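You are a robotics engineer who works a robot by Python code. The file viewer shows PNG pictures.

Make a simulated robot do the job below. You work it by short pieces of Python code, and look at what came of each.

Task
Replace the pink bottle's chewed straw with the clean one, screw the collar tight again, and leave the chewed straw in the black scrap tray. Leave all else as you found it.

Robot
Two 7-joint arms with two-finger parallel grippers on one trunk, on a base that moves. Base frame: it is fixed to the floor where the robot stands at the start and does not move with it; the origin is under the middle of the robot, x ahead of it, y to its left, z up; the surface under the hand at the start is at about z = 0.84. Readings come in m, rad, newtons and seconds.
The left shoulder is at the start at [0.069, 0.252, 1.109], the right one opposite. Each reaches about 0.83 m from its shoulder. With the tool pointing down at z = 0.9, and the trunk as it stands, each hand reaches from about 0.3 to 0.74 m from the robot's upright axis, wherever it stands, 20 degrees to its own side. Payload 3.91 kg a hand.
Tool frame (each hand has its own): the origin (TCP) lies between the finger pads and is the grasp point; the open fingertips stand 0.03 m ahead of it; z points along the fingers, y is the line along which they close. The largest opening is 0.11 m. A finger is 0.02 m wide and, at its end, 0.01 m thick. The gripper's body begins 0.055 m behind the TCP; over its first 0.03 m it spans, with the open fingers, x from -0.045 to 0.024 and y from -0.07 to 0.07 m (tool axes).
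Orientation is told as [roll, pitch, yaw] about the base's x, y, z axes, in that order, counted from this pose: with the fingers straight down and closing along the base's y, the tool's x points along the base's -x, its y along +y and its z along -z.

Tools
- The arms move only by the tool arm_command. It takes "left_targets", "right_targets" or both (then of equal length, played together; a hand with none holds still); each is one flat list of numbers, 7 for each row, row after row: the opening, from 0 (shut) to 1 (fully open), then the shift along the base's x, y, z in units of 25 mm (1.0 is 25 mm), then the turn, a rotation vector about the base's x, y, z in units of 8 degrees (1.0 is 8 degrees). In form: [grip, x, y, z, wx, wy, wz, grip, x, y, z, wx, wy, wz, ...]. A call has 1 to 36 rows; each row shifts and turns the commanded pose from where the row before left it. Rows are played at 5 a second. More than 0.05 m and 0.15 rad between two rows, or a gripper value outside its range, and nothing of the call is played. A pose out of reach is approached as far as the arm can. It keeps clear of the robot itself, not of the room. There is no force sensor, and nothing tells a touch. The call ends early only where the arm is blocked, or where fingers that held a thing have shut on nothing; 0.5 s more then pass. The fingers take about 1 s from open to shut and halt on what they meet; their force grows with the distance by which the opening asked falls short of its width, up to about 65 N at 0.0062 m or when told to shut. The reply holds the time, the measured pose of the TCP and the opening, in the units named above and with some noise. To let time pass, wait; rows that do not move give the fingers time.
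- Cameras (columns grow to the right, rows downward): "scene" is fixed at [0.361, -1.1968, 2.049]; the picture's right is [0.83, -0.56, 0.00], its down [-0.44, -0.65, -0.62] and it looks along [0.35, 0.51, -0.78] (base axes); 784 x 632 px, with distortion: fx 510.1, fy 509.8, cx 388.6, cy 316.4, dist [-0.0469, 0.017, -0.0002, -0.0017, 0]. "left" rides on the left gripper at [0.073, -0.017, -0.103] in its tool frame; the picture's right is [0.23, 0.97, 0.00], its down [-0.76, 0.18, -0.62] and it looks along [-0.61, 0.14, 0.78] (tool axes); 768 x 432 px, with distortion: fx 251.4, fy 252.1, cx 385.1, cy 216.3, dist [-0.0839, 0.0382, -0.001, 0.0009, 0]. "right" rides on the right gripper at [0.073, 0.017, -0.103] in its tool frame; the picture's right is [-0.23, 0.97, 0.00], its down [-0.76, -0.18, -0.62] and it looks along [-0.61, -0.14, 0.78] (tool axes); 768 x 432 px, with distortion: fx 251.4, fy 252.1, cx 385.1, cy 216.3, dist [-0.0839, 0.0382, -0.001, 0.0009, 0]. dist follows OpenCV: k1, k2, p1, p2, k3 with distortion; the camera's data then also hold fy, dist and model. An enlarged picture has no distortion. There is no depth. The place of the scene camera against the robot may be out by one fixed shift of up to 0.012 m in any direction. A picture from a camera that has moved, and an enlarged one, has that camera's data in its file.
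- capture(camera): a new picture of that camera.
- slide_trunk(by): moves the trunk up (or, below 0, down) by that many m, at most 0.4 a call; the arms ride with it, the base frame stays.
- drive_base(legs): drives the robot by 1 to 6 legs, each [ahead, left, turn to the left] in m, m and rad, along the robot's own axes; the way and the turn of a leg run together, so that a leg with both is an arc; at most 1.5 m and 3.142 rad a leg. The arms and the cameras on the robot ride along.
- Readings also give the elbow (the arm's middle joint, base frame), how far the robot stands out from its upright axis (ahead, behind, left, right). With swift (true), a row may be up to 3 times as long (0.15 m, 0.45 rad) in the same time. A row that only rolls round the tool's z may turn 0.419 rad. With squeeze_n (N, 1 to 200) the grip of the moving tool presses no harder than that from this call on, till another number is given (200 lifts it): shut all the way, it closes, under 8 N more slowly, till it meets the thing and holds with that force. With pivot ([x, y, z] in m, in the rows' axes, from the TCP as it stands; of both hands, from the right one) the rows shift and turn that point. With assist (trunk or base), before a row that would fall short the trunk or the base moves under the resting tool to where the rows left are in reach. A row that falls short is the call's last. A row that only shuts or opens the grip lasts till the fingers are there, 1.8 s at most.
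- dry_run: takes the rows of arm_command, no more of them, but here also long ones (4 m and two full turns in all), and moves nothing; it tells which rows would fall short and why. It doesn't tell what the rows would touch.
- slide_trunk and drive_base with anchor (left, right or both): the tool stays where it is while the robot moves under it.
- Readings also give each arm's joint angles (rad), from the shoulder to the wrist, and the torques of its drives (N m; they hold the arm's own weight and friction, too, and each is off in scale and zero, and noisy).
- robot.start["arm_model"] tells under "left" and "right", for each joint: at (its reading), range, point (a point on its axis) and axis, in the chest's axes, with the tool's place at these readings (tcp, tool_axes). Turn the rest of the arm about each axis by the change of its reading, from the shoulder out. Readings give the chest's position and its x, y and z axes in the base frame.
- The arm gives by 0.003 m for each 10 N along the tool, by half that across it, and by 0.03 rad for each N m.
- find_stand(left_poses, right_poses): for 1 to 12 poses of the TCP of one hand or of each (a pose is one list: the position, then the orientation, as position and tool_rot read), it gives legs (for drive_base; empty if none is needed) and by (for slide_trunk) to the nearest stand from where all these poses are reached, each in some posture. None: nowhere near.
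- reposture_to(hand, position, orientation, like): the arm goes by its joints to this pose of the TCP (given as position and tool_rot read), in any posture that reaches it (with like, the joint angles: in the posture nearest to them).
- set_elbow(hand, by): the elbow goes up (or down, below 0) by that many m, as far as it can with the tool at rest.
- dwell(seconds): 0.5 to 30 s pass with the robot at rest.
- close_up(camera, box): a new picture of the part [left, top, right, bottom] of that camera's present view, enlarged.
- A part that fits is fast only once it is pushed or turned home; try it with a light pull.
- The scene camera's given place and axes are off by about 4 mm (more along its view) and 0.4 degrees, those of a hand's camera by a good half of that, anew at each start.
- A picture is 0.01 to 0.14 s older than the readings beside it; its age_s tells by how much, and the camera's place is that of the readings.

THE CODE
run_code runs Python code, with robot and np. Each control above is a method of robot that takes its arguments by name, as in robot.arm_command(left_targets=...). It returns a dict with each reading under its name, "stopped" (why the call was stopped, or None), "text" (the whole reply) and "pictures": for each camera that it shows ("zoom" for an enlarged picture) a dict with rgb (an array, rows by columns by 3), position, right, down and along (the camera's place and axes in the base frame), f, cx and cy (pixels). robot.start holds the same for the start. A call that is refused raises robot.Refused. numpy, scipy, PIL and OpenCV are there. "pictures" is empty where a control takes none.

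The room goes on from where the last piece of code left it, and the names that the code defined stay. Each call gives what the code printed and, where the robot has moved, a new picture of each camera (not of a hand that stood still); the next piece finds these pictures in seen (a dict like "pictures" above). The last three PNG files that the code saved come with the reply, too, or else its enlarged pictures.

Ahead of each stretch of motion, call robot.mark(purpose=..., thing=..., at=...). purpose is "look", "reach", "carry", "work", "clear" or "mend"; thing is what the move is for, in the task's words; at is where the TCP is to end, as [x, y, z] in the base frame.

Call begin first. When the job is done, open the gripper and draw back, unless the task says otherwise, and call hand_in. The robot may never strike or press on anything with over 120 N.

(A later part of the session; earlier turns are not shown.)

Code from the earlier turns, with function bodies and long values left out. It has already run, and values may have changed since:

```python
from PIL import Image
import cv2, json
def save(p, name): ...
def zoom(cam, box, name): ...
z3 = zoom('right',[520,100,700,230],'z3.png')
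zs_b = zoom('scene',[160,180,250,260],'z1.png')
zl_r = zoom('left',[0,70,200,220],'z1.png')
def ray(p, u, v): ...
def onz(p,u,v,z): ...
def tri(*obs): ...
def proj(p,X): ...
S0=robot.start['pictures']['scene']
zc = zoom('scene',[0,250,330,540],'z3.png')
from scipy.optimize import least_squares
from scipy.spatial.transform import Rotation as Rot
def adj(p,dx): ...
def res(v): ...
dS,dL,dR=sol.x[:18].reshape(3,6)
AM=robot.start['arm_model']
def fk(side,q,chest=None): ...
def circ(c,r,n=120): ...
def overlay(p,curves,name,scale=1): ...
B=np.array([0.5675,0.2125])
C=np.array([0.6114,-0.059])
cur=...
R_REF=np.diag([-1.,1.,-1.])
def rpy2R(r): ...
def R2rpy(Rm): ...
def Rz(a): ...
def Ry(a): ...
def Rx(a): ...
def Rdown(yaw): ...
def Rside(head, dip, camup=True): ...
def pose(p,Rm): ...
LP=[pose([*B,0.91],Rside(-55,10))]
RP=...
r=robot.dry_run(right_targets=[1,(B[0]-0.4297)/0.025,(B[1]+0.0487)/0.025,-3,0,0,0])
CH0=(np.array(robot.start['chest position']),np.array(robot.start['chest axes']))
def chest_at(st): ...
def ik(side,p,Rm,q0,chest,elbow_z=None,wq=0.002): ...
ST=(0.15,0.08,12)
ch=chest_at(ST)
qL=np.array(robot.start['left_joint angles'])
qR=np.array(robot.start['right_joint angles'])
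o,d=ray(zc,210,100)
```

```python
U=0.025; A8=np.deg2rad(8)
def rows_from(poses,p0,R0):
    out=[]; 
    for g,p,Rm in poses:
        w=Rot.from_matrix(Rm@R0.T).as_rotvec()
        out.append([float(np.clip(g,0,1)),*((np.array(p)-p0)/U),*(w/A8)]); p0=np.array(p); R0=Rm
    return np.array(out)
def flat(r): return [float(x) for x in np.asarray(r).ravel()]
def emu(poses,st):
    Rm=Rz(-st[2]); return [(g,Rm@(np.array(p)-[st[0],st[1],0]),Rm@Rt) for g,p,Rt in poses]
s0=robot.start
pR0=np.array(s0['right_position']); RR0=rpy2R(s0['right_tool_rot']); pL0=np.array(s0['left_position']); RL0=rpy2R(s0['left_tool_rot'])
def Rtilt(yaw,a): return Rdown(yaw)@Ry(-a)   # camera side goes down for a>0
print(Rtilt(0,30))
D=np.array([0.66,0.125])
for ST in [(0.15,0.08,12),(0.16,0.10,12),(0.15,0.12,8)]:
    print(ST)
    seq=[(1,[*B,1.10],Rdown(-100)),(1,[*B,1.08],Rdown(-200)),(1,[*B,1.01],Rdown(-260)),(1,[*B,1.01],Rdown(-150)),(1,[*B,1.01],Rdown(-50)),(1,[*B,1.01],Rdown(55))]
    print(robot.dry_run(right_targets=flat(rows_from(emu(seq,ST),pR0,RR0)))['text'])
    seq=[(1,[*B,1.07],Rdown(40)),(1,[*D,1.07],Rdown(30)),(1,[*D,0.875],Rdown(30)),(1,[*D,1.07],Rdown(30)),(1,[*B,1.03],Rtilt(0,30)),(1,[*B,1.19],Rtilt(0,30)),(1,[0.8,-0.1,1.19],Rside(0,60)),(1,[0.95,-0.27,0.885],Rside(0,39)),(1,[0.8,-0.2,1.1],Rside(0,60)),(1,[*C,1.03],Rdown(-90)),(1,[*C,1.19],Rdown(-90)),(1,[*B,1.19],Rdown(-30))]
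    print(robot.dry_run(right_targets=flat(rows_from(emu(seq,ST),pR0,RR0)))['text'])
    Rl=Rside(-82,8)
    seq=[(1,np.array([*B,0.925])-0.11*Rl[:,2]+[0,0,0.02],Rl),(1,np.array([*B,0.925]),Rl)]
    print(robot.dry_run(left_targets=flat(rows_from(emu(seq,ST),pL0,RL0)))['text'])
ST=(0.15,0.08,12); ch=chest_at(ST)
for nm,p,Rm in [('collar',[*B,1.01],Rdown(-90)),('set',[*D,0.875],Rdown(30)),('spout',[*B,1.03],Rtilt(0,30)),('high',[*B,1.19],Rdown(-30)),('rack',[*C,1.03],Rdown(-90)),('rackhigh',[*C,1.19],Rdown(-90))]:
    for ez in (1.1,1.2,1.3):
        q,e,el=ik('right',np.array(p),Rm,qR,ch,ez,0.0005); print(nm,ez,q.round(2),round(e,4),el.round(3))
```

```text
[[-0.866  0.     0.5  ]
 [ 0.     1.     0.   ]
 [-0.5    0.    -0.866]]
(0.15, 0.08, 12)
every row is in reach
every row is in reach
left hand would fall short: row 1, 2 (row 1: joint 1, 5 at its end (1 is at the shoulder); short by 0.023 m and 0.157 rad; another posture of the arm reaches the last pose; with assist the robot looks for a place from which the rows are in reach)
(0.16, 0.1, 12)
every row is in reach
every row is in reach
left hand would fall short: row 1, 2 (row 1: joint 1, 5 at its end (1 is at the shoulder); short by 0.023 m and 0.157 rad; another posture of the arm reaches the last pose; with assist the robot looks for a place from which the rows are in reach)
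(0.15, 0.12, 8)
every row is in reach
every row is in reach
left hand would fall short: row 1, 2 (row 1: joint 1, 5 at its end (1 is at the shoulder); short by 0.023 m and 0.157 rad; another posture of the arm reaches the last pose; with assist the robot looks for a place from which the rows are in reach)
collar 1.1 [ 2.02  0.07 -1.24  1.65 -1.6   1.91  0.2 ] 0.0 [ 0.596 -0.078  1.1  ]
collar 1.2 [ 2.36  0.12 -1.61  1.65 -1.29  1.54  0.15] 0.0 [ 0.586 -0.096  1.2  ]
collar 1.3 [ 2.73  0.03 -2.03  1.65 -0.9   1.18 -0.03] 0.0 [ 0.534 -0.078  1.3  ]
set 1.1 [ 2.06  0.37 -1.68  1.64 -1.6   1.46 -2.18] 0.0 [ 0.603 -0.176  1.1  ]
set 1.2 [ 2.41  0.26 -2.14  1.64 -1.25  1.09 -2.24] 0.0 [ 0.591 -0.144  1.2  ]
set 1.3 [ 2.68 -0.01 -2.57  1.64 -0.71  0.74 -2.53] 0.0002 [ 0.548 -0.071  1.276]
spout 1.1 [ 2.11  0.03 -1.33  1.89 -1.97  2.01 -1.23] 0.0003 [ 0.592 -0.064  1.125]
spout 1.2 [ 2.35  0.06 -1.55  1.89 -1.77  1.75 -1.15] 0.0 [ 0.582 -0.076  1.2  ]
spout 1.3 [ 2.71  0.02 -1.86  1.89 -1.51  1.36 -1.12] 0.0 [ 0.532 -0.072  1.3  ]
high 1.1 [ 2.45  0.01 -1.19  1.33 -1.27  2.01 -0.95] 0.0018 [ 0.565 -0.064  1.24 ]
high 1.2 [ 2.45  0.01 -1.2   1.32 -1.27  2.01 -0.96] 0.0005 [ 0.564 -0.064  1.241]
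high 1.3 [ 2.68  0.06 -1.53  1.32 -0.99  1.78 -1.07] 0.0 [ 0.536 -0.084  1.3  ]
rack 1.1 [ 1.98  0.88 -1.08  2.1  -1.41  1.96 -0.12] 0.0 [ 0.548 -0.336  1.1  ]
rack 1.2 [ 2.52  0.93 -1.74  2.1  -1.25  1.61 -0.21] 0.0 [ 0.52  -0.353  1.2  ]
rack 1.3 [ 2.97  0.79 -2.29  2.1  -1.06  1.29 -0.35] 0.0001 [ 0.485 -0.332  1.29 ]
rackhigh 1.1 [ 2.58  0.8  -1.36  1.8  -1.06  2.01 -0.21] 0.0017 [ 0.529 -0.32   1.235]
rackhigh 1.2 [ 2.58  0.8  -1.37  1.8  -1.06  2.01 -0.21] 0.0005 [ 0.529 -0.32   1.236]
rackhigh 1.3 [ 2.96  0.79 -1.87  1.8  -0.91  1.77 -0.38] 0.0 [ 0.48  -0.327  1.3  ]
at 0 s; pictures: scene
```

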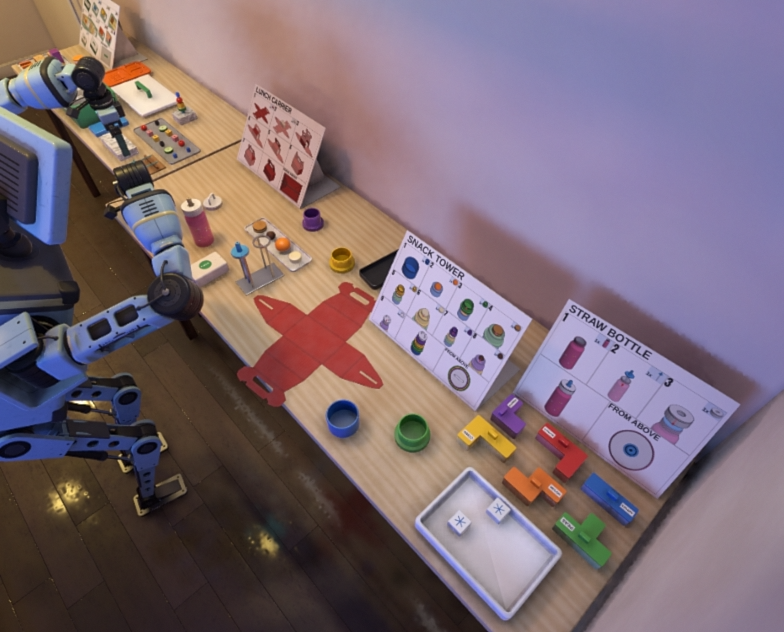

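```python
ST=(0.16,0.11,10); ch=chest_at(ST)
for head in (-70,-82,-92):
    Rl=Rside(head,8)
    for nm,p in (('pre',np.array([*B,0.925])-0.10*Rl[:,2]+[0,0,0.02]),('grip',np.array([*B,0.925])-0.005*Rl[:,2])):
        for ez in (0.92,1.0,1.08):
            q,e,el=ik('left',p,Rl,[1.2,0.8,-1,2,-1.3,0.6,-0.9],ch,ez,0.0005); print(head,nm,ez,q.round(2),round(e,4),el.round(3))
# follow the straight path with own IK
Rl=Rside(-82,8); p1=np.array([*B,0.925])-0.10*Rl[:,2]+[0,0,0.02]
p0,Ra,_=fk('left',qL,ch); w=Rot.from_matrix(Rl@Ra.T).as_rotvec(); q=qL.copy()
for s in np.linspace(0,1,11):
    q,e,el=ik('left',p0+(p1-p0)*s,Rot.from_rotvec(w*s).as_matrix()@Ra,q,ch); print(round(s,1),q.round(2),round(e,4),el.round(3))
```

```text
-70 pre 0.92 [ 0.77  0.96 -0.45  2.25 -1.14  0.69 -0.95] 0.0 [0.215 0.645 0.92 ]
-70 pre 1.0 [ 1.16  1.18 -0.96  2.25 -0.72  0.44 -1.29] 0.0 [0.235 0.683 1.   ]
-70 pre 1.08 [ 1.92  1.23 -1.83  2.25  0.07  0.34 -2.02] 0.0 [0.265 0.694 1.079]
-70 grip 0.92 [ 1.13  0.83 -0.98  2.16 -1.38  0.42 -0.79] 0.0 [0.297 0.623 0.92 ]
-70 grip 1.0 [ 1.56  0.92 -1.5   2.16 -0.66  0.15 -1.38] 0.0 [0.334 0.649 0.999]
-70 grip 1.08 [ 1.97  0.88 -1.99  2.16  1.07  0.23 -3.  ] 0.0003 [0.37  0.646 1.072]
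-82 pre 0.92 [ 0.96  0.89 -0.56  2.04 -0.93  0.95 -1.13] 0.0 [0.26  0.636 0.92 ]
-82 pre 1.0 [ 1.34  1.09 -1.08  2.04 -0.56  0.74 -1.43] 0.0 [0.275 0.674 1.   ]
-82 pre 1.08 [ 1.95  1.12 -1.81  2.04 -0.07  0.65 -1.87] 0.0 [0.3   0.683 1.079]
-82 grip 0.92 [ 1.18  0.78 -0.97  2.02 -1.03  0.67 -1.12] 0.0 [0.316 0.613 0.92 ]
-82 grip 1.0 [ 1.58  0.88 -1.47  2.02 -0.49  0.45 -1.55] 0.0 [0.349 0.641 1.   ]
-82 grip 1.08 [ 2.01  0.83 -1.99  2.02  0.34  0.42 -2.27] 0.0 [0.384 0.637 1.079]
-92 pre 0.92 [ 1.11  0.8  -0.64  1.86 -0.85  1.17 -1.21] 0.0 [0.301 0.621 0.92 ]
-92 pre 1.0 [ 1.47  0.98 -1.16  1.86 -0.5   0.97 -1.49] 0.0 [0.314 0.659 1.   ]
-92 pre 1.08 [ 1.97  1.   -1.81  1.86 -0.09  0.89 -1.84] 0.0 [0.336 0.667 1.079]
-92 grip 0.92 [ 1.23  0.71 -0.97  1.9  -0.9   0.88 -1.24] 0.0 [0.337 0.6   0.92 ]
-92 grip 1.0 [ 1.61  0.82 -1.46  1.9  -0.45  0.69 -1.59] 0.0 [0.367 0.629 1.   ]
-92 grip 1.08 [ 2.01  0.77 -1.97  1.9   0.13  0.64 -2.07] 0.0 [0.399 0.625 1.079]
0.0 [ 0.1   2.32  0.75  1.56  2.26 -1.75  0.48] 0.0 [0.258 0.617 1.323]
0.1 [ 0.05  2.33  0.73  1.57  2.39 -1.72  0.62] 0.0 [0.27  0.618 1.317]
0.2 [-0.    2.32  0.72  1.59  2.51 -1.67  0.75] 0.0 [0.28  0.622 1.308]
0.3 [-0.06  2.3   0.7   1.63  2.63 -1.59  0.87] 0.0 [0.288 0.628 1.296]
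0.4 [-0.12  2.28  0.69  1.68  2.74 -1.49  0.97] 0.0 [0.294 0.635 1.282]
0.5 [-0.18  2.25  0.67  1.73  2.84 -1.38  1.05] 0.0 [0.299 0.643 1.266]
0.6 [-0.33  2.17  0.79  1.8   2.86 -1.26  1.17] 0.0 [0.302 0.659 1.23 ]
0.7 [-0.54  2.09  0.96  1.87  2.86 -1.13  1.29] 0.0 [0.302 0.674 1.186]
0.8 [-0.8   2.03  1.15  1.93  2.86 -0.98  1.37] 0.0 [0.3   0.683 1.142]
0.9 [-1.11  2.    1.38  1.99  2.86 -0.83  1.43] 0.0 [0.296 0.686 1.096]
1.0 [-1.15  2.    1.37  2.09  2.86 -0.61  1.52] 0.0326 [0.296 0.685 1.088]
at 0 s; pictures: none, as the robot has not moved
```

```python
Rl=Rside(-85,8); p1=np.array([*B,0.925])-0.11*Rl[:,2]+[0,0,0.03]
q1,e,el=ik('left',p1,Rl,[1.2,1.0,-0.9,2.04,2.4,-0.8,1.8],ch,0.98,0.0005); print(q1,e,el,p1)
p0,Ra,_=fk('left',qL,ch)
for s in np.linspace(0,1,11):
    t,Rt,pts=fk('left',qL+(q1-qL)*s,ch); print(round(s,1),t.round(3),Rt[:,2].round(2),Rt[:,0].round(2),pts[3].round(3))
# emulate by rows in a dry run
seq=[]
for s in np.linspace(0,1,21)[1:]:
    t,Rt,pts=fk('left',qL+(q1-qL)*s,ch); seq.append((1,t,Rt))
seq.append((1,np.array([*B,0.925]),Rl))
print(robot.dry_run(left_targets=flat(rows_from(emu(seq,ST),pL0,RL0)))['text'])
seq=[(1,[*B,1.10],Rdown(-100)),(1,[*B,1.08],Rdown(-200)),(1,[*B,1.01],Rdown(-255)),(1,[*B,1.01],Rdown(-150)),(1,[*B,1.01],Rdown(-50)),(1,[*B,1.01],Rdown(70))]
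print(robot.dry_run(right_targets=flat(rows_from(emu(seq,ST),pR0,RR0)))['text'])
```

```text
[ 1.2421  1.0322 -0.8867  1.9918  2.4964 -0.8876  1.8061] 2.2845409184648804e-07 [0.2763 0.6654 0.98  ] [0.558  0.321  0.9703]
0.0 [0.551 0.549 1.206] [ 0.  0. -1.] [-0.98 -0.17 -0.  ] [0.258 0.617 1.323]
0.1 [0.532 0.59  1.183] [ 0.06 -0.11 -0.99] [-0.91 -0.4  -0.01] [0.221 0.642 1.301]
0.2 [0.517 0.618 1.15 ] [ 0.13 -0.24 -0.96] [-0.81 -0.59  0.04] [0.19  0.664 1.27 ]
0.3 [0.508 0.631 1.112] [ 0.2  -0.37 -0.91] [-0.68 -0.72  0.14] [0.167 0.681 1.233]
0.4 [0.506 0.627 1.072] [ 0.25 -0.5  -0.83] [-0.56 -0.78  0.29] [0.153 0.694 1.191]
0.5 [0.512 0.607 1.034] [ 0.29 -0.62 -0.73] [-0.45 -0.76  0.46] [0.15  0.701 1.147]
0.6 [0.525 0.572 1.002] [ 0.31 -0.73 -0.61] [-0.36 -0.68  0.63] [0.158 0.704 1.103]
0.7 [0.54  0.522 0.979] [ 0.3  -0.82 -0.48] [-0.28 -0.56  0.78] [0.176 0.702 1.062]
0.8 [0.553 0.462 0.967] [ 0.25 -0.9  -0.36] [-0.2  -0.41  0.89] [0.203 0.695 1.027]
0.9 [0.561 0.393 0.964] [ 0.18 -0.95 -0.24] [-0.1  -0.26  0.96] [0.237 0.682 0.999]
1.0 [0.558 0.321 0.97 ] [ 0.09 -0.99 -0.14] [ 0.01 -0.14  0.99] [0.276 0.665 0.98 ]
every row is in reach
every row is in reach
at 0 s; pictures: scene
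```

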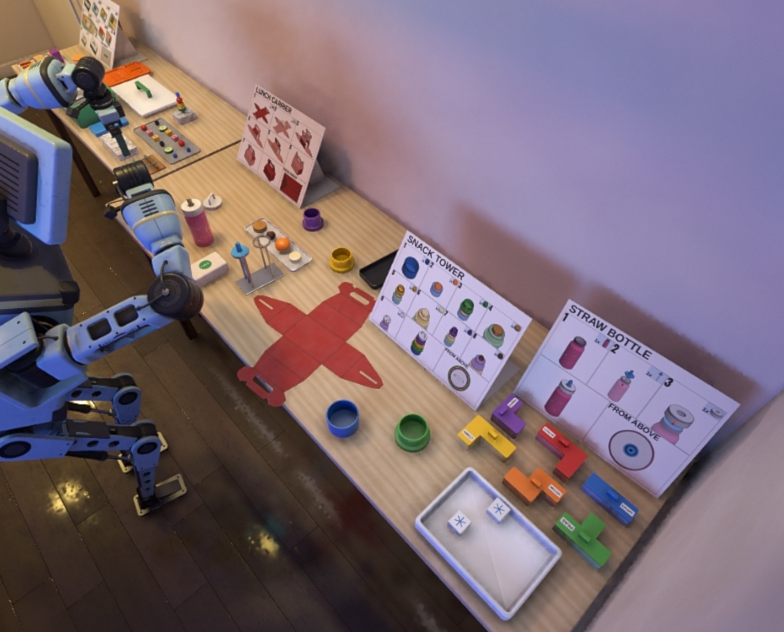

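```python
last=robot.start
def show(r,keys=None):
    global last; last=r
    print('stopped:',r['stopped']); print(r['text'])
leg=Rz(-5)@np.array([0.16,0.11,0])
robot.mark(purpose='reach',thing='pink bottle',at=[0.592,0.137,1.129])
r=robot.drive_base(legs=[[float(leg[0]),float(leg[1]),float(np.deg2rad(10))]]); show(r)
```

```text
stopped: None
t: 2.2
left_position: [0.5533, 0.5502, 1.2065]
left_tool_rot: [-0.001, 0.0, 0.179]
left_gripper_width: 0.1101
left_joint angles: [0.103, 2.323, 0.749, 1.557, 2.258, -1.747, 0.48]
left_joint torques: [12.44, 7.56, 5.36, -4.97, -0.03, -0.14, -0.02]
left_elbow: [0.2651, 0.6156, 1.3231]
right_position: [0.5961, 0.1382, 1.1292]
right_tool_rot: [0.0, -0.001, 0.18]
right_gripper_width: 0.11
right_joint angles: [2.265, 0.293, -1.143, 1.719, -1.3, 2.011, -1.616]
right_joint torques: [15.07, 0.88, 8.25, -1.43, -0.08, -0.03, 0.16]
right_elbow: [0.6031, -0.1362, 1.18]
trunk travel left (down, up): [-0.373, 0.141]
robot x, y, heading: [0.1673, 0.1098, 0.18]
stands out: [0.511, 0.3, 0.561, 0.391]
chest position: [0.2159, 0.1188, 1.1179]
chest axes: [[0.8598, 0.1557, -0.4863], [-0.1781, 0.984, 0.0002], [0.4785, 0.0865, 0.8738]]
at 2 s; pictures: scene, right, left
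```

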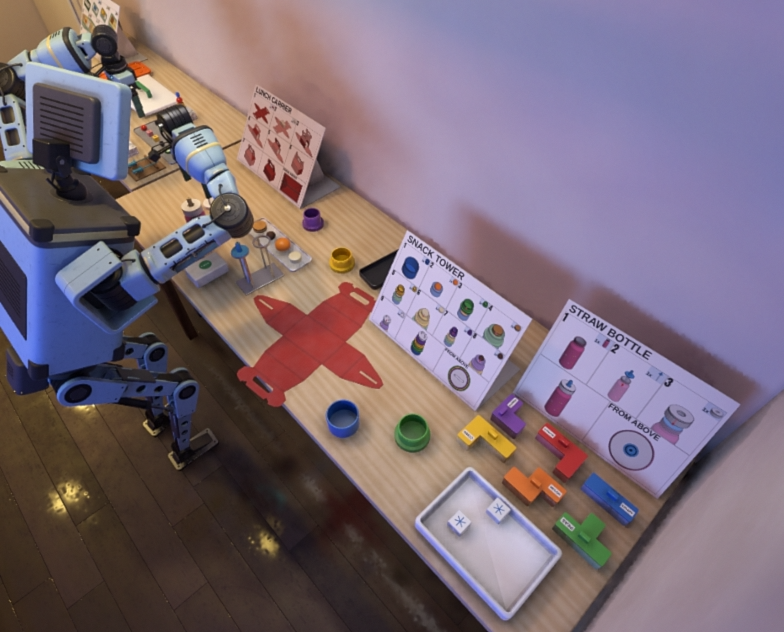

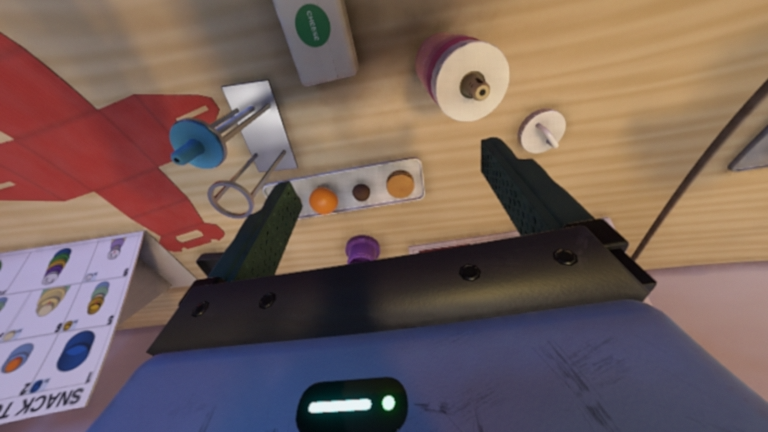

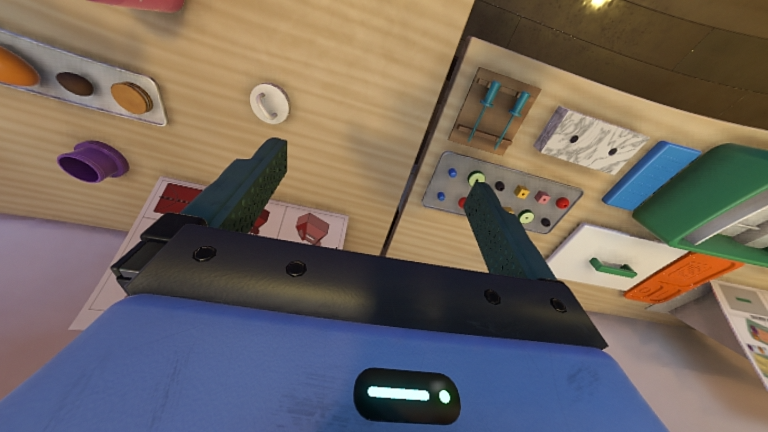

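```python
st1=last
b1=zoom('right',[400,20,530,135],'z1.png'); c1=zoom('right',[150,70,310,225],'z2.png'); l1=zoom('left',[40,60,310,190],'z3.png')
cur=[circ([*B,1.000],0.031),circ([*B,1.000],0.011,30),circ([*B,1.028],0.005,20)]
overlay(b1,cur,'z1.png')
cur=[circ([*C,0.990],0.025),circ([*C,1.022],0.005,20)]
overlay(c1,cur,'z2.png')
```

```text
at 2 s; pictures: z3.png, z1.png, z2.png
```

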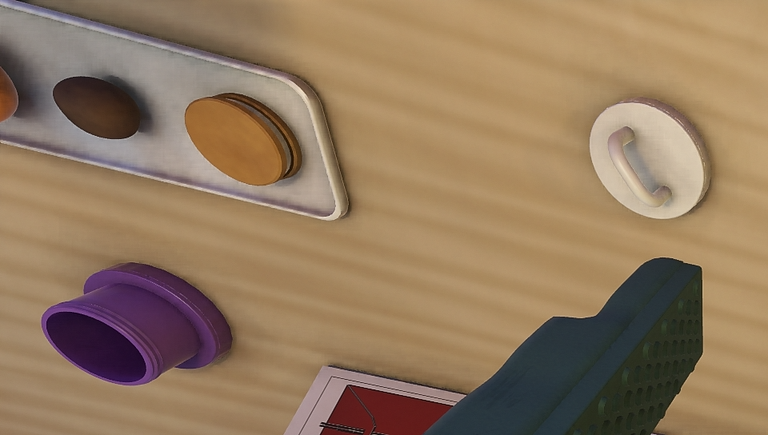

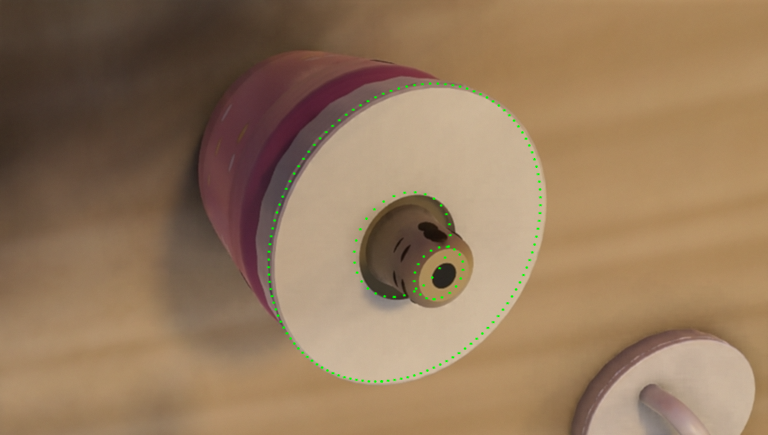

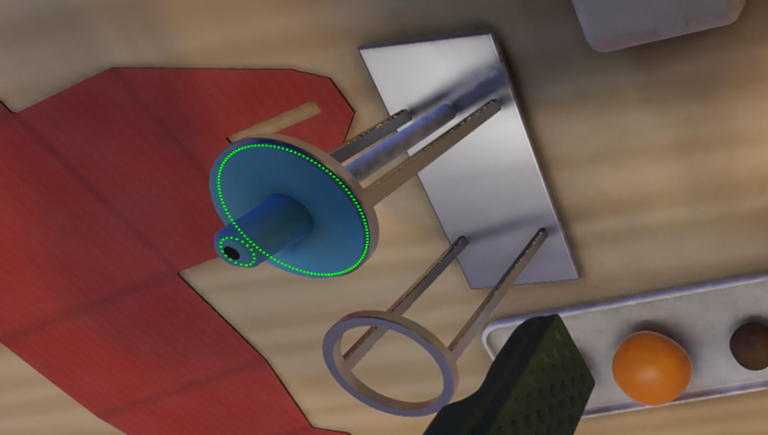

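```python
from scipy.spatial.transform import Slerp
def meas(side,r=None):
    r=r or last; return np.array(r[side+'_position']), rpy2R(r[side+'_tool_rot'])
CMD={s:[1.0,*meas(s)] for s in ('left','right')}
def ease(n,ramp=0.25,vin=0.,vout=0.):
    t=(np.arange(n)+0.5)/n
    v=np.minimum(1,np.minimum(vin+(1-vin)*t/ramp,vout+(1-vout)*(1-t)/ramp)); return np.cumsum(v)/v.sum()
def chestnow(): return (np.array(last['chest position']),np.array(last['chest axes']))
def mk(side,poses): return rows_from(poses,CMD[side][1],CMD[side][2])
def lim(rw): return round(float(np.linalg.norm(rw[:,1:4],axis=1).max()*U),4), round(float(np.linalg.norm(rw[:,4:7],axis=1).max()*A8),3), len(rw)
def dry(left=None,right=None,**kw):
    a={}
    for s,ps in (('left',left),('right',right)):
        if ps: rw=mk(s,ps); a[s+'_targets']=flat(rw); print(s,lim(rw),end=' ')
    print(robot.dry_run(**a,**kw)['text'])
LOG=[]
def go(left=None,right=None,quiet=False,**kw):
    global last
    a={}
    for s,ps in (('left',left),('right',right)):
        if ps: a[s+'_targets']=flat(mk(s,ps))
    r=robot.arm_command(**a,**kw); last=r; LOG.append({k:v for k,v in r.items() if k!='pictures'})
    for s,ps in (('left',left),('right',right)):
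        if ps: CMD[s]=[ps[-1][0],np.array(ps[-1][1],float),ps[-1][2]]
    if r['stopped'] or 'short' in r['text']: print('!!',r['text'])
    if not quiet: status()
    return r
def status():
    for s in ('left','right'):
        p,Rm=meas(s)
        print(s,'t',last['t'],'p',p,'err',(p-CMD[s][1]).round(4),'roterr',Rot.from_matrix(Rm@CMD[s][2].T).as_rotvec().round(3),'w',last[s+'_gripper_width'])
        print('   q',last[s+'_joint angles'],'tau',last[s+'_joint torques'],'elbow',last[s+'_elbow'])
    print('   chest',last['chest position'])
B=np.array([0.568,0.213])
ch=chestnow()
Rl=Rside(-85,8); pLg=np.array([*B,0.925])-0.004*Rl[:,2]; pLpre=pLg-0.10*Rl[:,2]+[0,0,0.015]
q1,e,el=ik('left',pLpre,Rl,[1.2,1.0,-0.9,2.04,2.4,-0.8,1.8],ch,0.98,0.0005)
def leftpath(k,n=26):
    pa,Ra=CMD['left'][1:]; t0,R0_,_=fk('left',qL,ch); out=[]
    for s in ease(n):
        t,Rt,_=fk('left',qL+(q1-qL)*s,ch); t=t+(pa-t0)*(1-s)
        out.append((1,k*t+(1-k)*(pa+(pLpre-pa)*s),Rt))
    return out
for k in (0,0.3,0.6): dry(left=leftpath(k))
pa=CMD['right'][1]; y0=np.rad2deg(last['right_tool_rot'][2])
rp=[(1,pa+(np.array([*B,1.095])-pa)*s,Rdown(y0+(-170-y0)*s)) for s in ease(26,0.15)]
dry(right=rp)
```

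```text
left (0.0176, 0.134, 26) left hand would fall short: row 22, 23, 25 (row 22: joint 1, 5 at its end (1 is at the shoulder); short by 0.01 m and 0.052 rad; another posture of the arm reaches the last pose; with assist the robot looks for a place from which the rows are in reach)
left (0.0214, 0.134, 26) left hand would fall short: row 22, 24 (row 22: joint 1, 5 at its end (1 is at the shoulder); short by 0.016 m and 0.07 rad; another posture of the arm reaches the last pose; with assist the robot looks for a place from which the rows are in reach)
left (0.027, 0.134, 26) left hand would fall short: row 21, 22, 24 (row 21: joint 1, 5 at its end (1 is at the shoulder); short by 0.007 m and 0.035 rad; another posture of the arm reaches the last pose; with assist the robot looks for a place from which the rows are in reach)
right (0.0039, 0.142, 26) every row is in reach
at 2 s; pictures: scene
```

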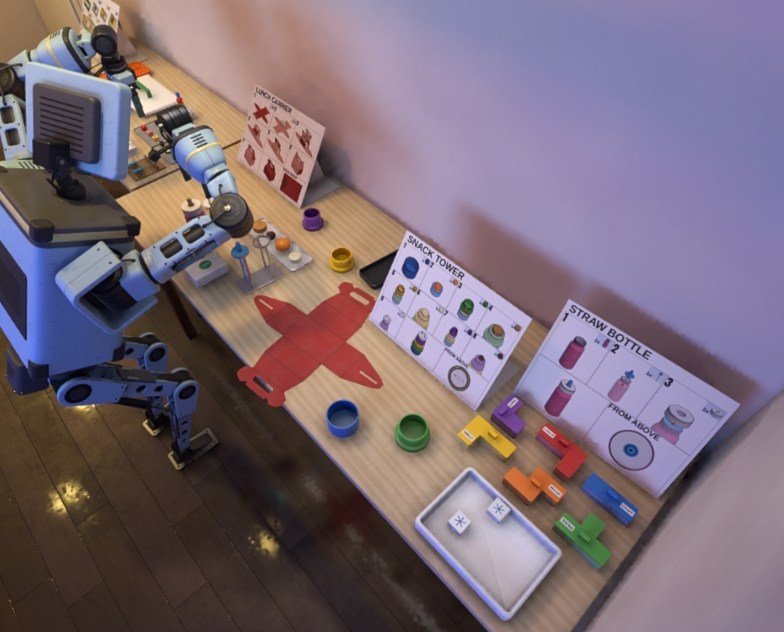

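```python
robot.mark(purpose='reach',thing='pink bottle',at=[float(x) for x in pLg])
ps=pose(pLpre,Rl)
r=robot.reposture_to(hand='left',position=ps[:3],orientation=ps[3:],like=[float(x) for x in q1]); show(r)
CMD['left']=[1.0,pLpre.copy(),Rl]; status()
```

```text
stopped: None
t: 6.4
left_position: [0.5594, 0.3149, 0.9548]
left_tool_rot: [0.015, 1.433, 1.671]
left_gripper_width: 0.1101
left_joint angles: [1.22, 1.021, -0.909, 1.991, 2.487, -0.869, 1.775]
left_joint torques: [12.88, 5.34, 7.14, 2.22, 0.73, 0.06, 0.04]
left_elbow: [0.2773, 0.6629, 0.9731]
right_position: [0.5964, 0.1387, 1.1292]
right_tool_rot: [0.0, -0.001, 0.18]
right_gripper_width: 0.11
right_joint angles: [2.265, 0.293, -1.141, 1.717, -1.3, 2.011, -1.616]
right_joint torques: [14.81, 1.11, 7.94, -1.17, -0.1, -0.05, 0.14]
right_elbow: [0.6033, -0.1357, 1.1791]
trunk travel left (down, up): [-0.373, 0.141]
robot x, y, heading: [0.1674, 0.1099, 0.18]
stands out: [0.5, 0.3, 0.602, 0.391]
chest position: [0.2163, 0.1193, 1.1174]
chest axes: [[0.8594, 0.1556, -0.487], [-0.1782, 0.984, -0.0001], [0.4792, 0.0868, 0.8734]]
left t 6.4 p [0.5594 0.3149 0.9548] err [ 0.0004 -0.0007  0.0003] roterr [-0.002  0.002 -0.002] w 0.1101
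   q [1.22, 1.021, -0.909, 1.991, 2.487, -0.869, 1.775] tau [12.88, 5.34, 7.14, 2.22, 0.73, 0.06, 0.04] elbow [0.2773, 0.6629, 0.9731]
right t 6.4 p [0.5964 0.1387 1.1292] err [0.0003 0.0005 0.    ] roterr [0. 0. 0.] w 0.11
   q [2.265, 0.293, -1.141, 1.717, -1.3, 2.011, -1.616] tau [14.81, 1.11, 7.94, -1.17, -0.1, -0.05, 0.14] elbow [0.6033, -0.1357, 1.1791]
   chest [0.2163, 0.1193, 1.1174]
at 6 s; pictures: scene, left
```

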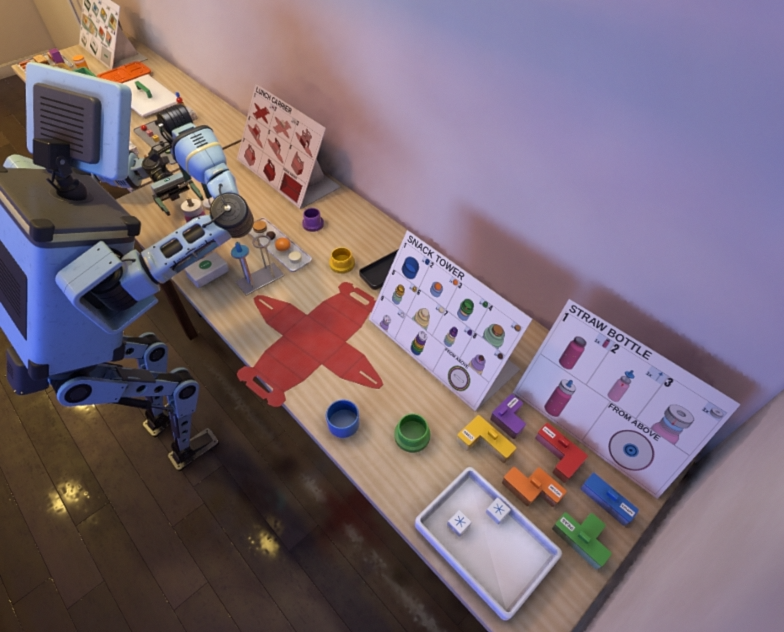

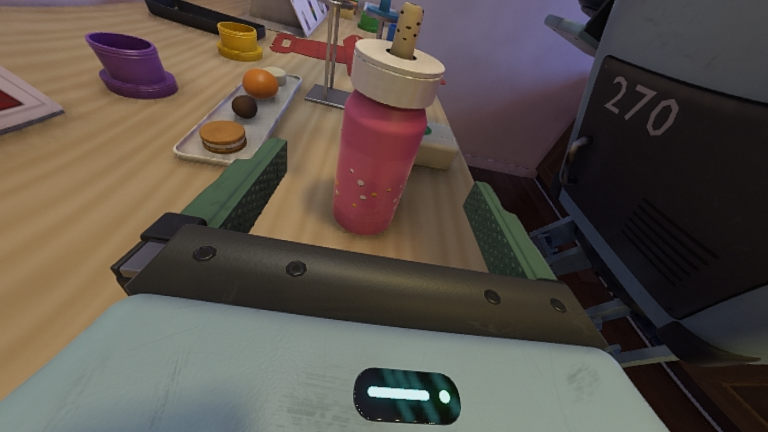

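```python
Lpre_pic=seen['left']
b2=zoom('left',[300,0,480,130],'z1.png'); t2=zoom('left',[130,0,340,70],'z3.png')
cur=[circ([*B,1.000],0.031),circ([*B,0.977],0.031),circ([*B,1.000],0.011,30),circ([*B,1.028],0.005,20),circ([*B,0.955],0.032)]
overlay(b2,cur,'z1.png',1.5)
overlay(Lpre_pic,cur+[circ([*B,0.844],0.032),circ([*B,0.90],0.032)],'z2.png',2)
```

```text
at 6 s; pictures: z3.png, z1.png, z2.png
```

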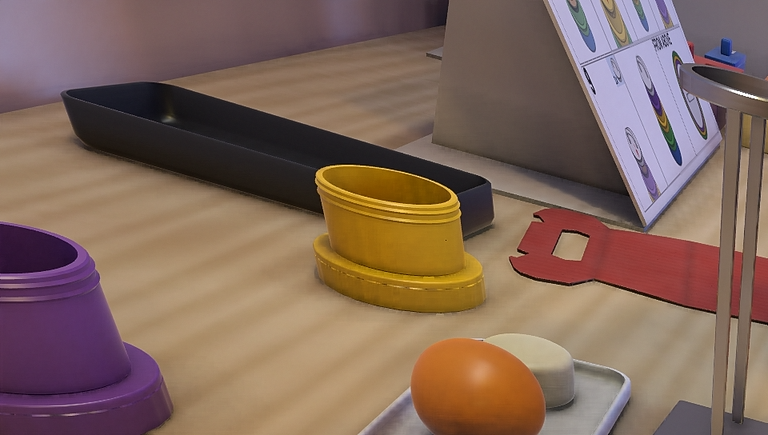

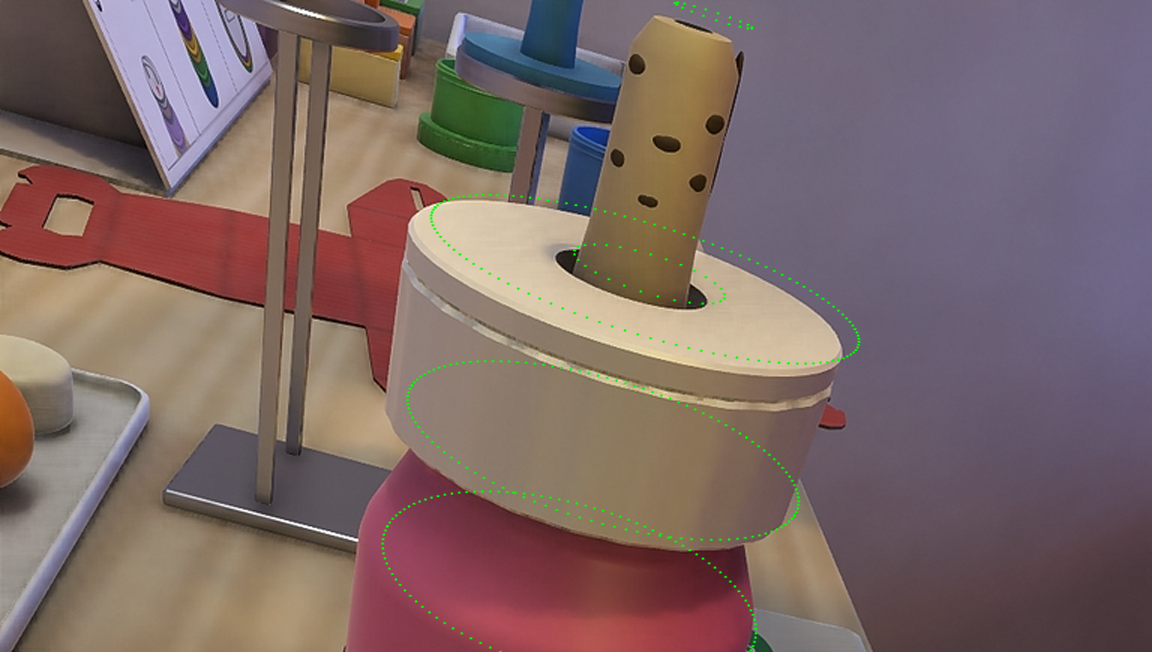

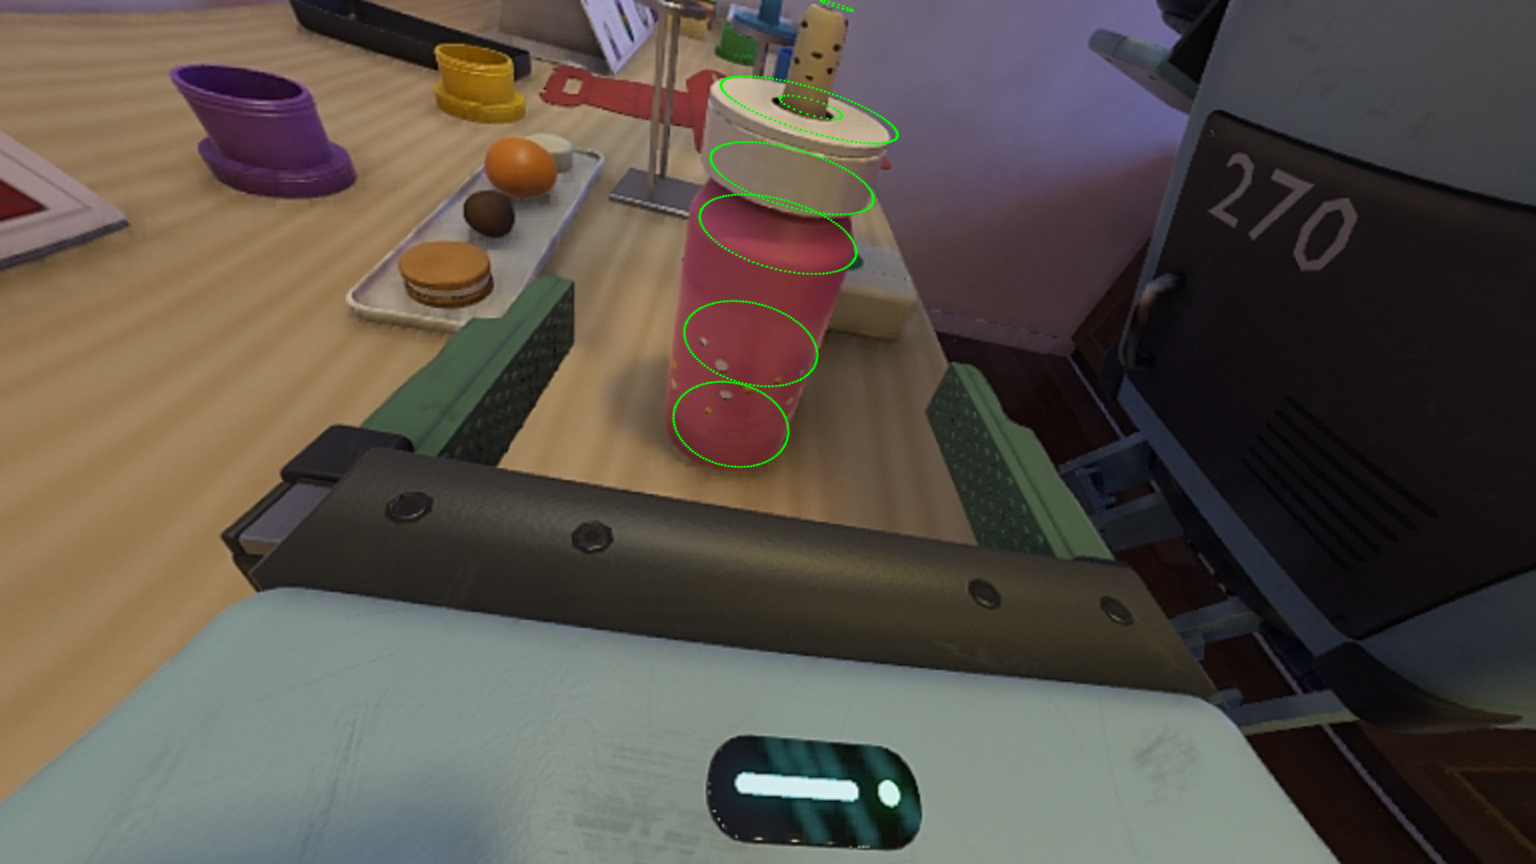

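```python
Lc=robot.capture(camera='left')['pictures']['left']; Rc=robot.capture(camera='right')['pictures']['right']
def crop(p,u,v,h=20,s=8):
    im=np.asarray(p['rgb']).astype(np.float32)[v-h:v+h,u-h:u+h]
    im=255*(im/255)**0.6
    im=cv2.resize(im,None,fx=s,fy=s,interpolation=cv2.INTER_CUBIC).clip(0,255).astype(np.uint8)
    return im
ptsL=[(204,253),(296,269),(492,297),(558,305),(280,150),(474,195)]
ptsR=[(565,257),(470,272),(267,300),(200,309),(490,150),(292,195)]
im=np.vstack([np.hstack([crop(p,*uv,20,6) for uv in pts]) for p,pts in ((Lc,ptsL),(Rc,ptsR))])
Image.fromarray(im).save('z1.png')
for s,p in (('left',Lc),('right',Rc)):
    t,Rt=meas(s)
    print(s,Rt.T@(p['position']-t),Rt.T@p['right'],Rt.T@p['down'],Rt.T@p['along'])
    print(proj(p,[t+Rt@np.array([x,y,0.03]) for y in (-0.055,0.055) for x in (-0.01,0.01)]))
```

```text
left [ 0.0726 -0.016  -0.1044] [0.2261 0.974  0.0042] [-0.761   0.1794 -0.6235] [-0.6081  0.1377  0.7819]
[[292.468  169.9027]
 [292.824  138.6523]
 [462.3679 203.8164]
 [475.5416 178.0557]]
right [ 0.0729  0.0163 -0.1046] [-0.2288  0.9735 -0.0007] [-0.7617 -0.1795 -0.6226] [-0.6062 -0.142   0.7826]
[[309.0424 204.4991]
 [295.9892 178.9099]
 [478.6088 170.5749]
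 [478.2253 139.3745]]
at 6 s; pictures: z1.png
```

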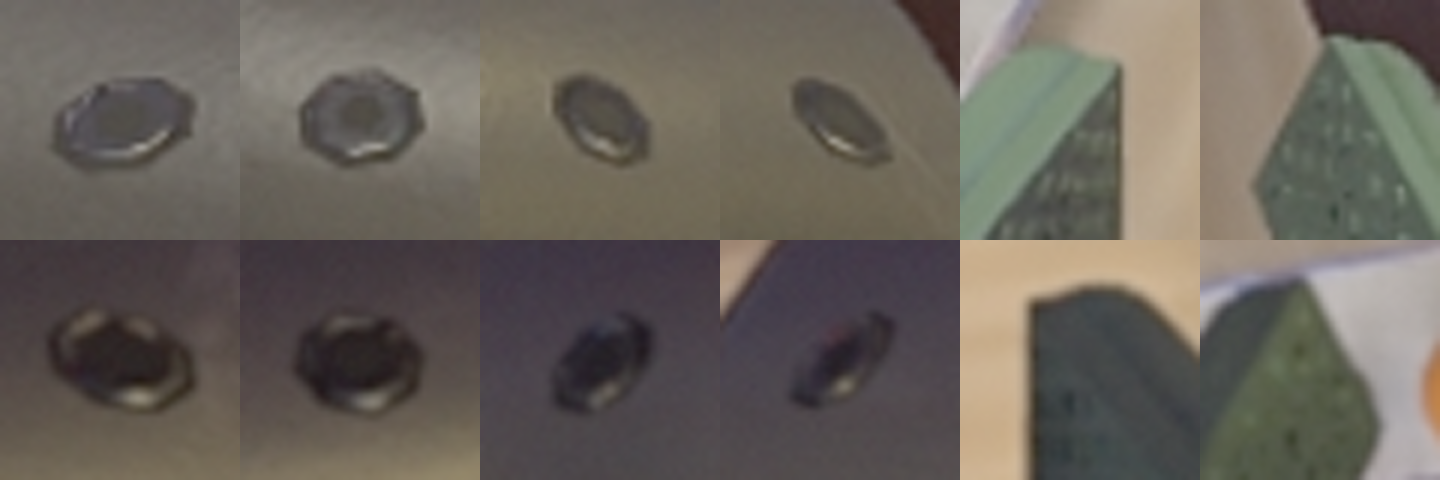

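```python
B=np.array([0.569,0.214])
pLg=np.array([*B,0.925])-0.004*Rl[:,2]
pa=CMD['left'][1]
lp=[(1-0.2*max(0,(s-0.7)/0.3),pa+(pLg-pa)*s,Rl) for s in ease(12,0.3)]
lp+=[(g,pLg,Rl) for g in (0.72,0.65,0.6,0.56,0.5,0)]
n=26
lp+=[lp[-1]]*(n-len(lp))
pa=CMD['right'][1]
rp=[(1,pa+(np.array([*B,1.095])-pa)*s,Rdown(y0+(-170-y0)*s)) for s in ease(n,0.15)]
dry(left=lp,right=rp)
robot.mark(purpose='reach',thing='pink bottle and its collar',at=[float(x) for x in pLg])
r=go(left=lp,right=rp)
```

```text
left (0.0121, 0.0, 26) right (0.004, 0.142, 26) every row is in reach
left t 11.9 p [0.5676 0.2165 0.9263] err [-0.0011 -0.0014  0.0007] roterr [-0.005  0.    -0.   ] w 0.0648
   q [1.279, 0.799, -1.079, 1.998, 2.262, -0.67, 1.904] tau [13.57, 2.84, 6.87, 3.1, 0.57, 0.14, 0.05] elbow [0.3331, 0.6207, 0.9368]
right t 11.9 p [0.5699 0.2149 1.0953] err [0.0009 0.0009 0.0003] roterr [-0.002  0.003 -0.006] w 0.11
   q [2.71, 0.138, -1.754, 1.637, -0.948, 1.466, 1.415] tau [13.88, 4.14, 6.94, -4.38, -0.14, -0.09, 0.05] elbow [0.5504, -0.0927, 1.2996]
   chest [0.2163, 0.1192, 1.1176]
at 12 s; pictures: scene, right, left
```

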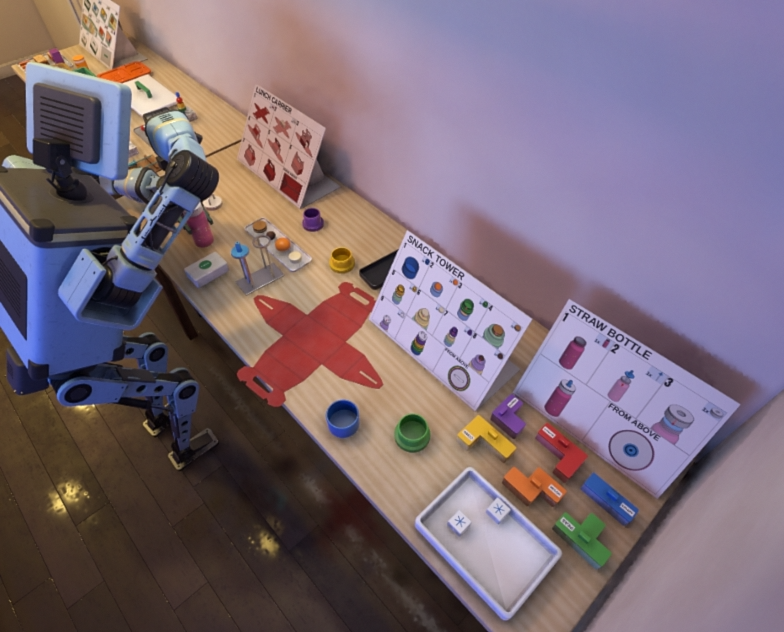

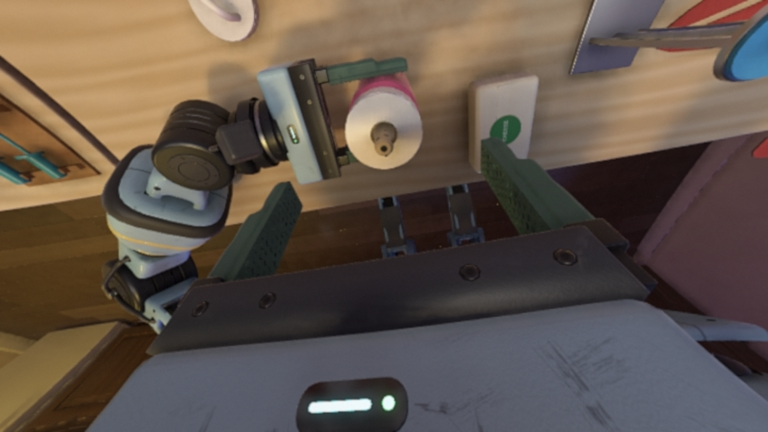

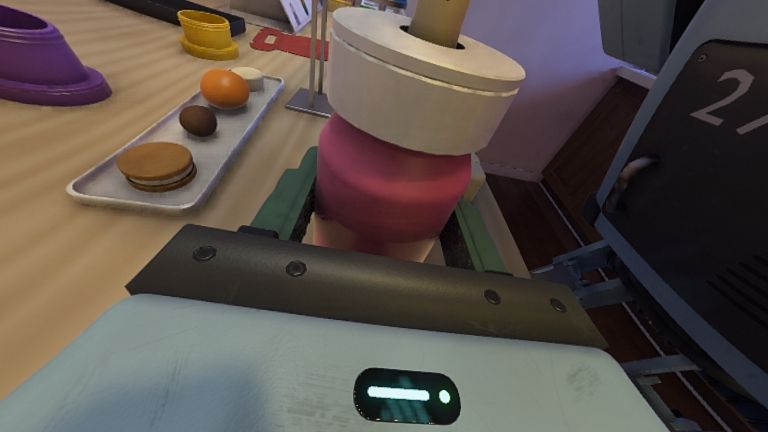

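```python
Lref=seen['left']; save(Lref,'Lref.png')
Lref_z=zoom('left',[300,0,560,190],'Lref_z.png')
b3=zoom('right',[325,65,445,180],'z1.png')
def edge_pts(p,c,r,span=0.003,n=72,sign=-1,chan=None,ang=None):
    im=np.asarray(p['rgb']).astype(np.float32); im=im.mean(2) if chan is None else im@np.array(chan,np.float32)
    im=cv2.GaussianBlur(im,(0,0),1.0); out=[]
    from scipy.ndimage import map_coordinates
    for t in (np.linspace(0,2*np.pi,n,endpoint=False) if ang is None else np.deg2rad(ang)):
        rr=np.linspace(r-span,r+span,61); X=np.c_[c[0]+rr*np.cos(t),c[1]+rr*np.sin(t),np.full(61,c[2])]
        uv=proj(p,X); val=map_coordinates(im,[uv[:,1],uv[:,0]],order=1); g=sign*np.gradient(val); i=np.argmax(g)
        if g[i]>1.0: out.append(uv[i])
    return np.array(out)
def fitc(p,uv,z):
    P=np.array([onz(p,u,v,z)[:2] for u,v in uv])
    s=least_squares(lambda v:np.linalg.norm(P-v[:2],axis=1)-v[2],[*P.mean(0),0.02],loss='cauchy',f_scale=0.0002)
    return s.x, len(P), float(np.median(np.abs(s.fun)))
for nm,p in (('b1',b1),('b3',b3),('z3',z3)):
    for z in (0.997,1.0):
        print(nm,z,fitc(p,edge_pts(p,[*B,1.0],0.011),z),fitc(p,edge_pts(p,[*B,1.0],0.031),z))
overlay(b3,[circ([*B,1.000],0.031),circ([*B,1.000],0.011,30),circ([*B,1.027],0.005,20)],'z1.png',1.5)
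sc=zoom('scene',[110,140,240,260],'z2.png')
```

```text
b1 0.997 (array([0.569 , 0.2157, 0.0091]), 58, 0.00028556843555318893) (array([0.5689, 0.2148, 0.0314]), 72, 9.787241605401648e-05)
b1 1.0 (array([0.5684, 0.2147, 0.009 ]), 58, 0.0002833141974814095) (array([0.5683, 0.2138, 0.031 ]), 72, 9.720445945803416e-05)
b3 0.997 (array([0.5674, 0.2143, 0.0088]), 63, 0.00017878905034430896) (array([0.5684, 0.2146, 0.0321]), 72, 8.608856466149964e-05)
b3 1.0 (array([0.5685, 0.2142, 0.0086]), 63, 0.00017447051658872788) (array([0.5695, 0.2145, 0.0316]), 72, 8.52517827275405e-05)
z3 0.997 (array([0.5747, 0.2195, 0.0087]), 30, 0.0003709113908088894) (array([0.5724, 0.2169, 0.0316]), 67, 0.00013337116667043458)
z3 1.0 (array([0.5719, 0.2163, 0.0086]), 30, 0.0003660467619210862) (array([0.5697, 0.2138, 0.0312]), 67, 0.00013197854314468335)
at 12 s; pictures: Lref_z.png, z1.png, z2.png
```

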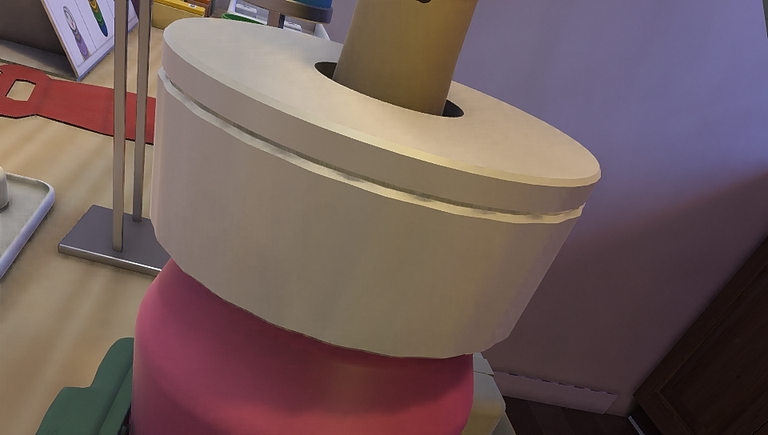

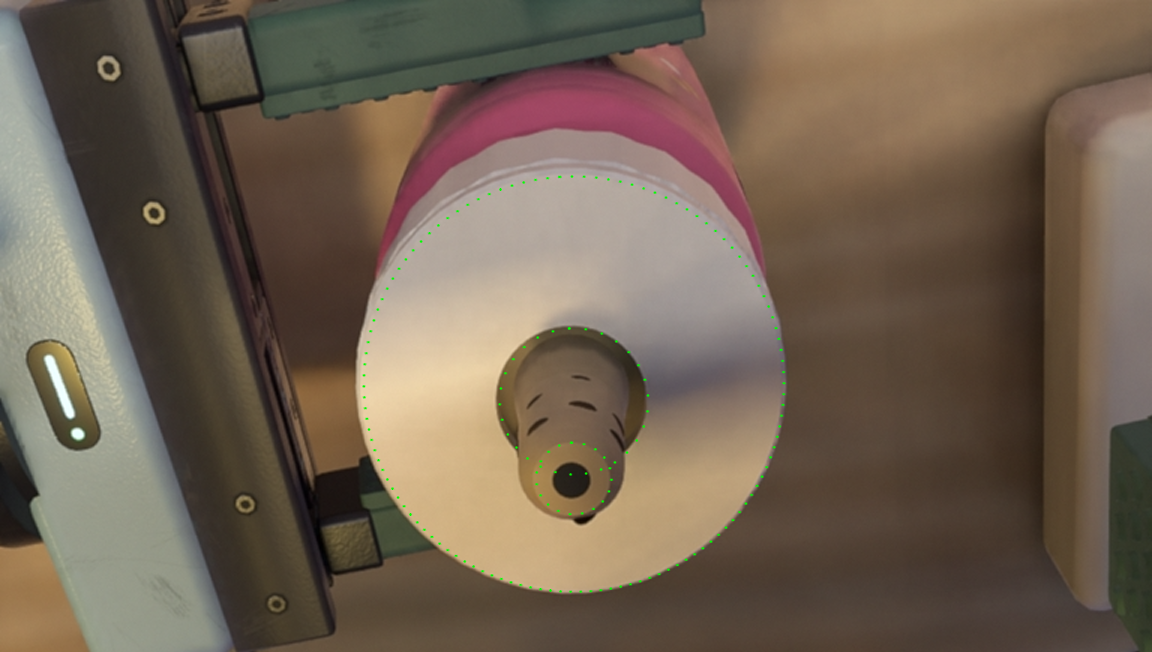

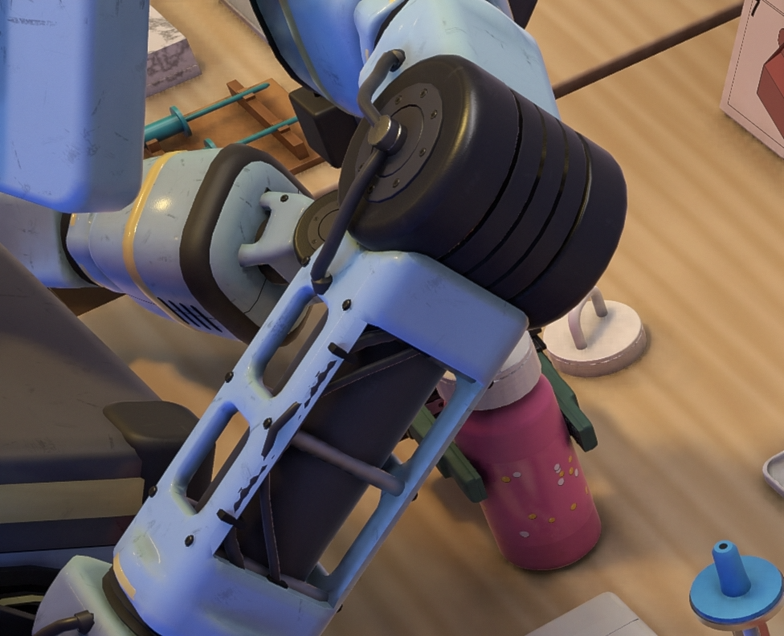

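```python
B=np.array([0.5687,0.2142]); ZC=1.011
pa=CMD['right'][1]; pg=np.array([*B,ZC])
n=14
rp=[(1-0.25*s,pa+(pg-pa)*s,Rdown(-170-80*s2)) for s,s2 in zip(ease(n,0.35),list(ease(12,0.18))+[1,1])]
rp+=[(g,pg,Rdown(-250)) for g in (0.68,0.62,0.57,0.52,0)]
dry(right=rp)
robot.mark(purpose='reach',thing='collar',at=[float(x) for x in pg])
r=go(right=rp)
```

```text
right (0.0092, 0.142, 19) every row is in reach
left t 16.2 p [0.5682 0.2173 0.9265] err [-0.0005 -0.0006  0.0009] roterr [-0.003  0.003 -0.002] w 0.0648
   q [1.281, 0.799, -1.079, 1.997, 2.262, -0.67, 1.909] tau [12.96, 3.12, 6.38, 4.1, 0.67, -0.14, -0.1] elbow [0.3334, 0.6206, 0.9388]
right t 16.2 p [0.5692 0.2134 1.011 ] err [ 0.0005 -0.0008  0.    ] roterr [ 0.     0.005 -0.009] w 0.0607
   q [2.721, 0.089, -1.974, 1.747, -0.946, 1.196, 2.806] tau [14.01, 3.74, 6.4, -4.37, -0.4, -0.15, 0.14] elbow [0.5523, -0.0802, 1.2967]
   chest [0.2163, 0.1192, 1.1175]
at 16 s; pictures: scene, right
```

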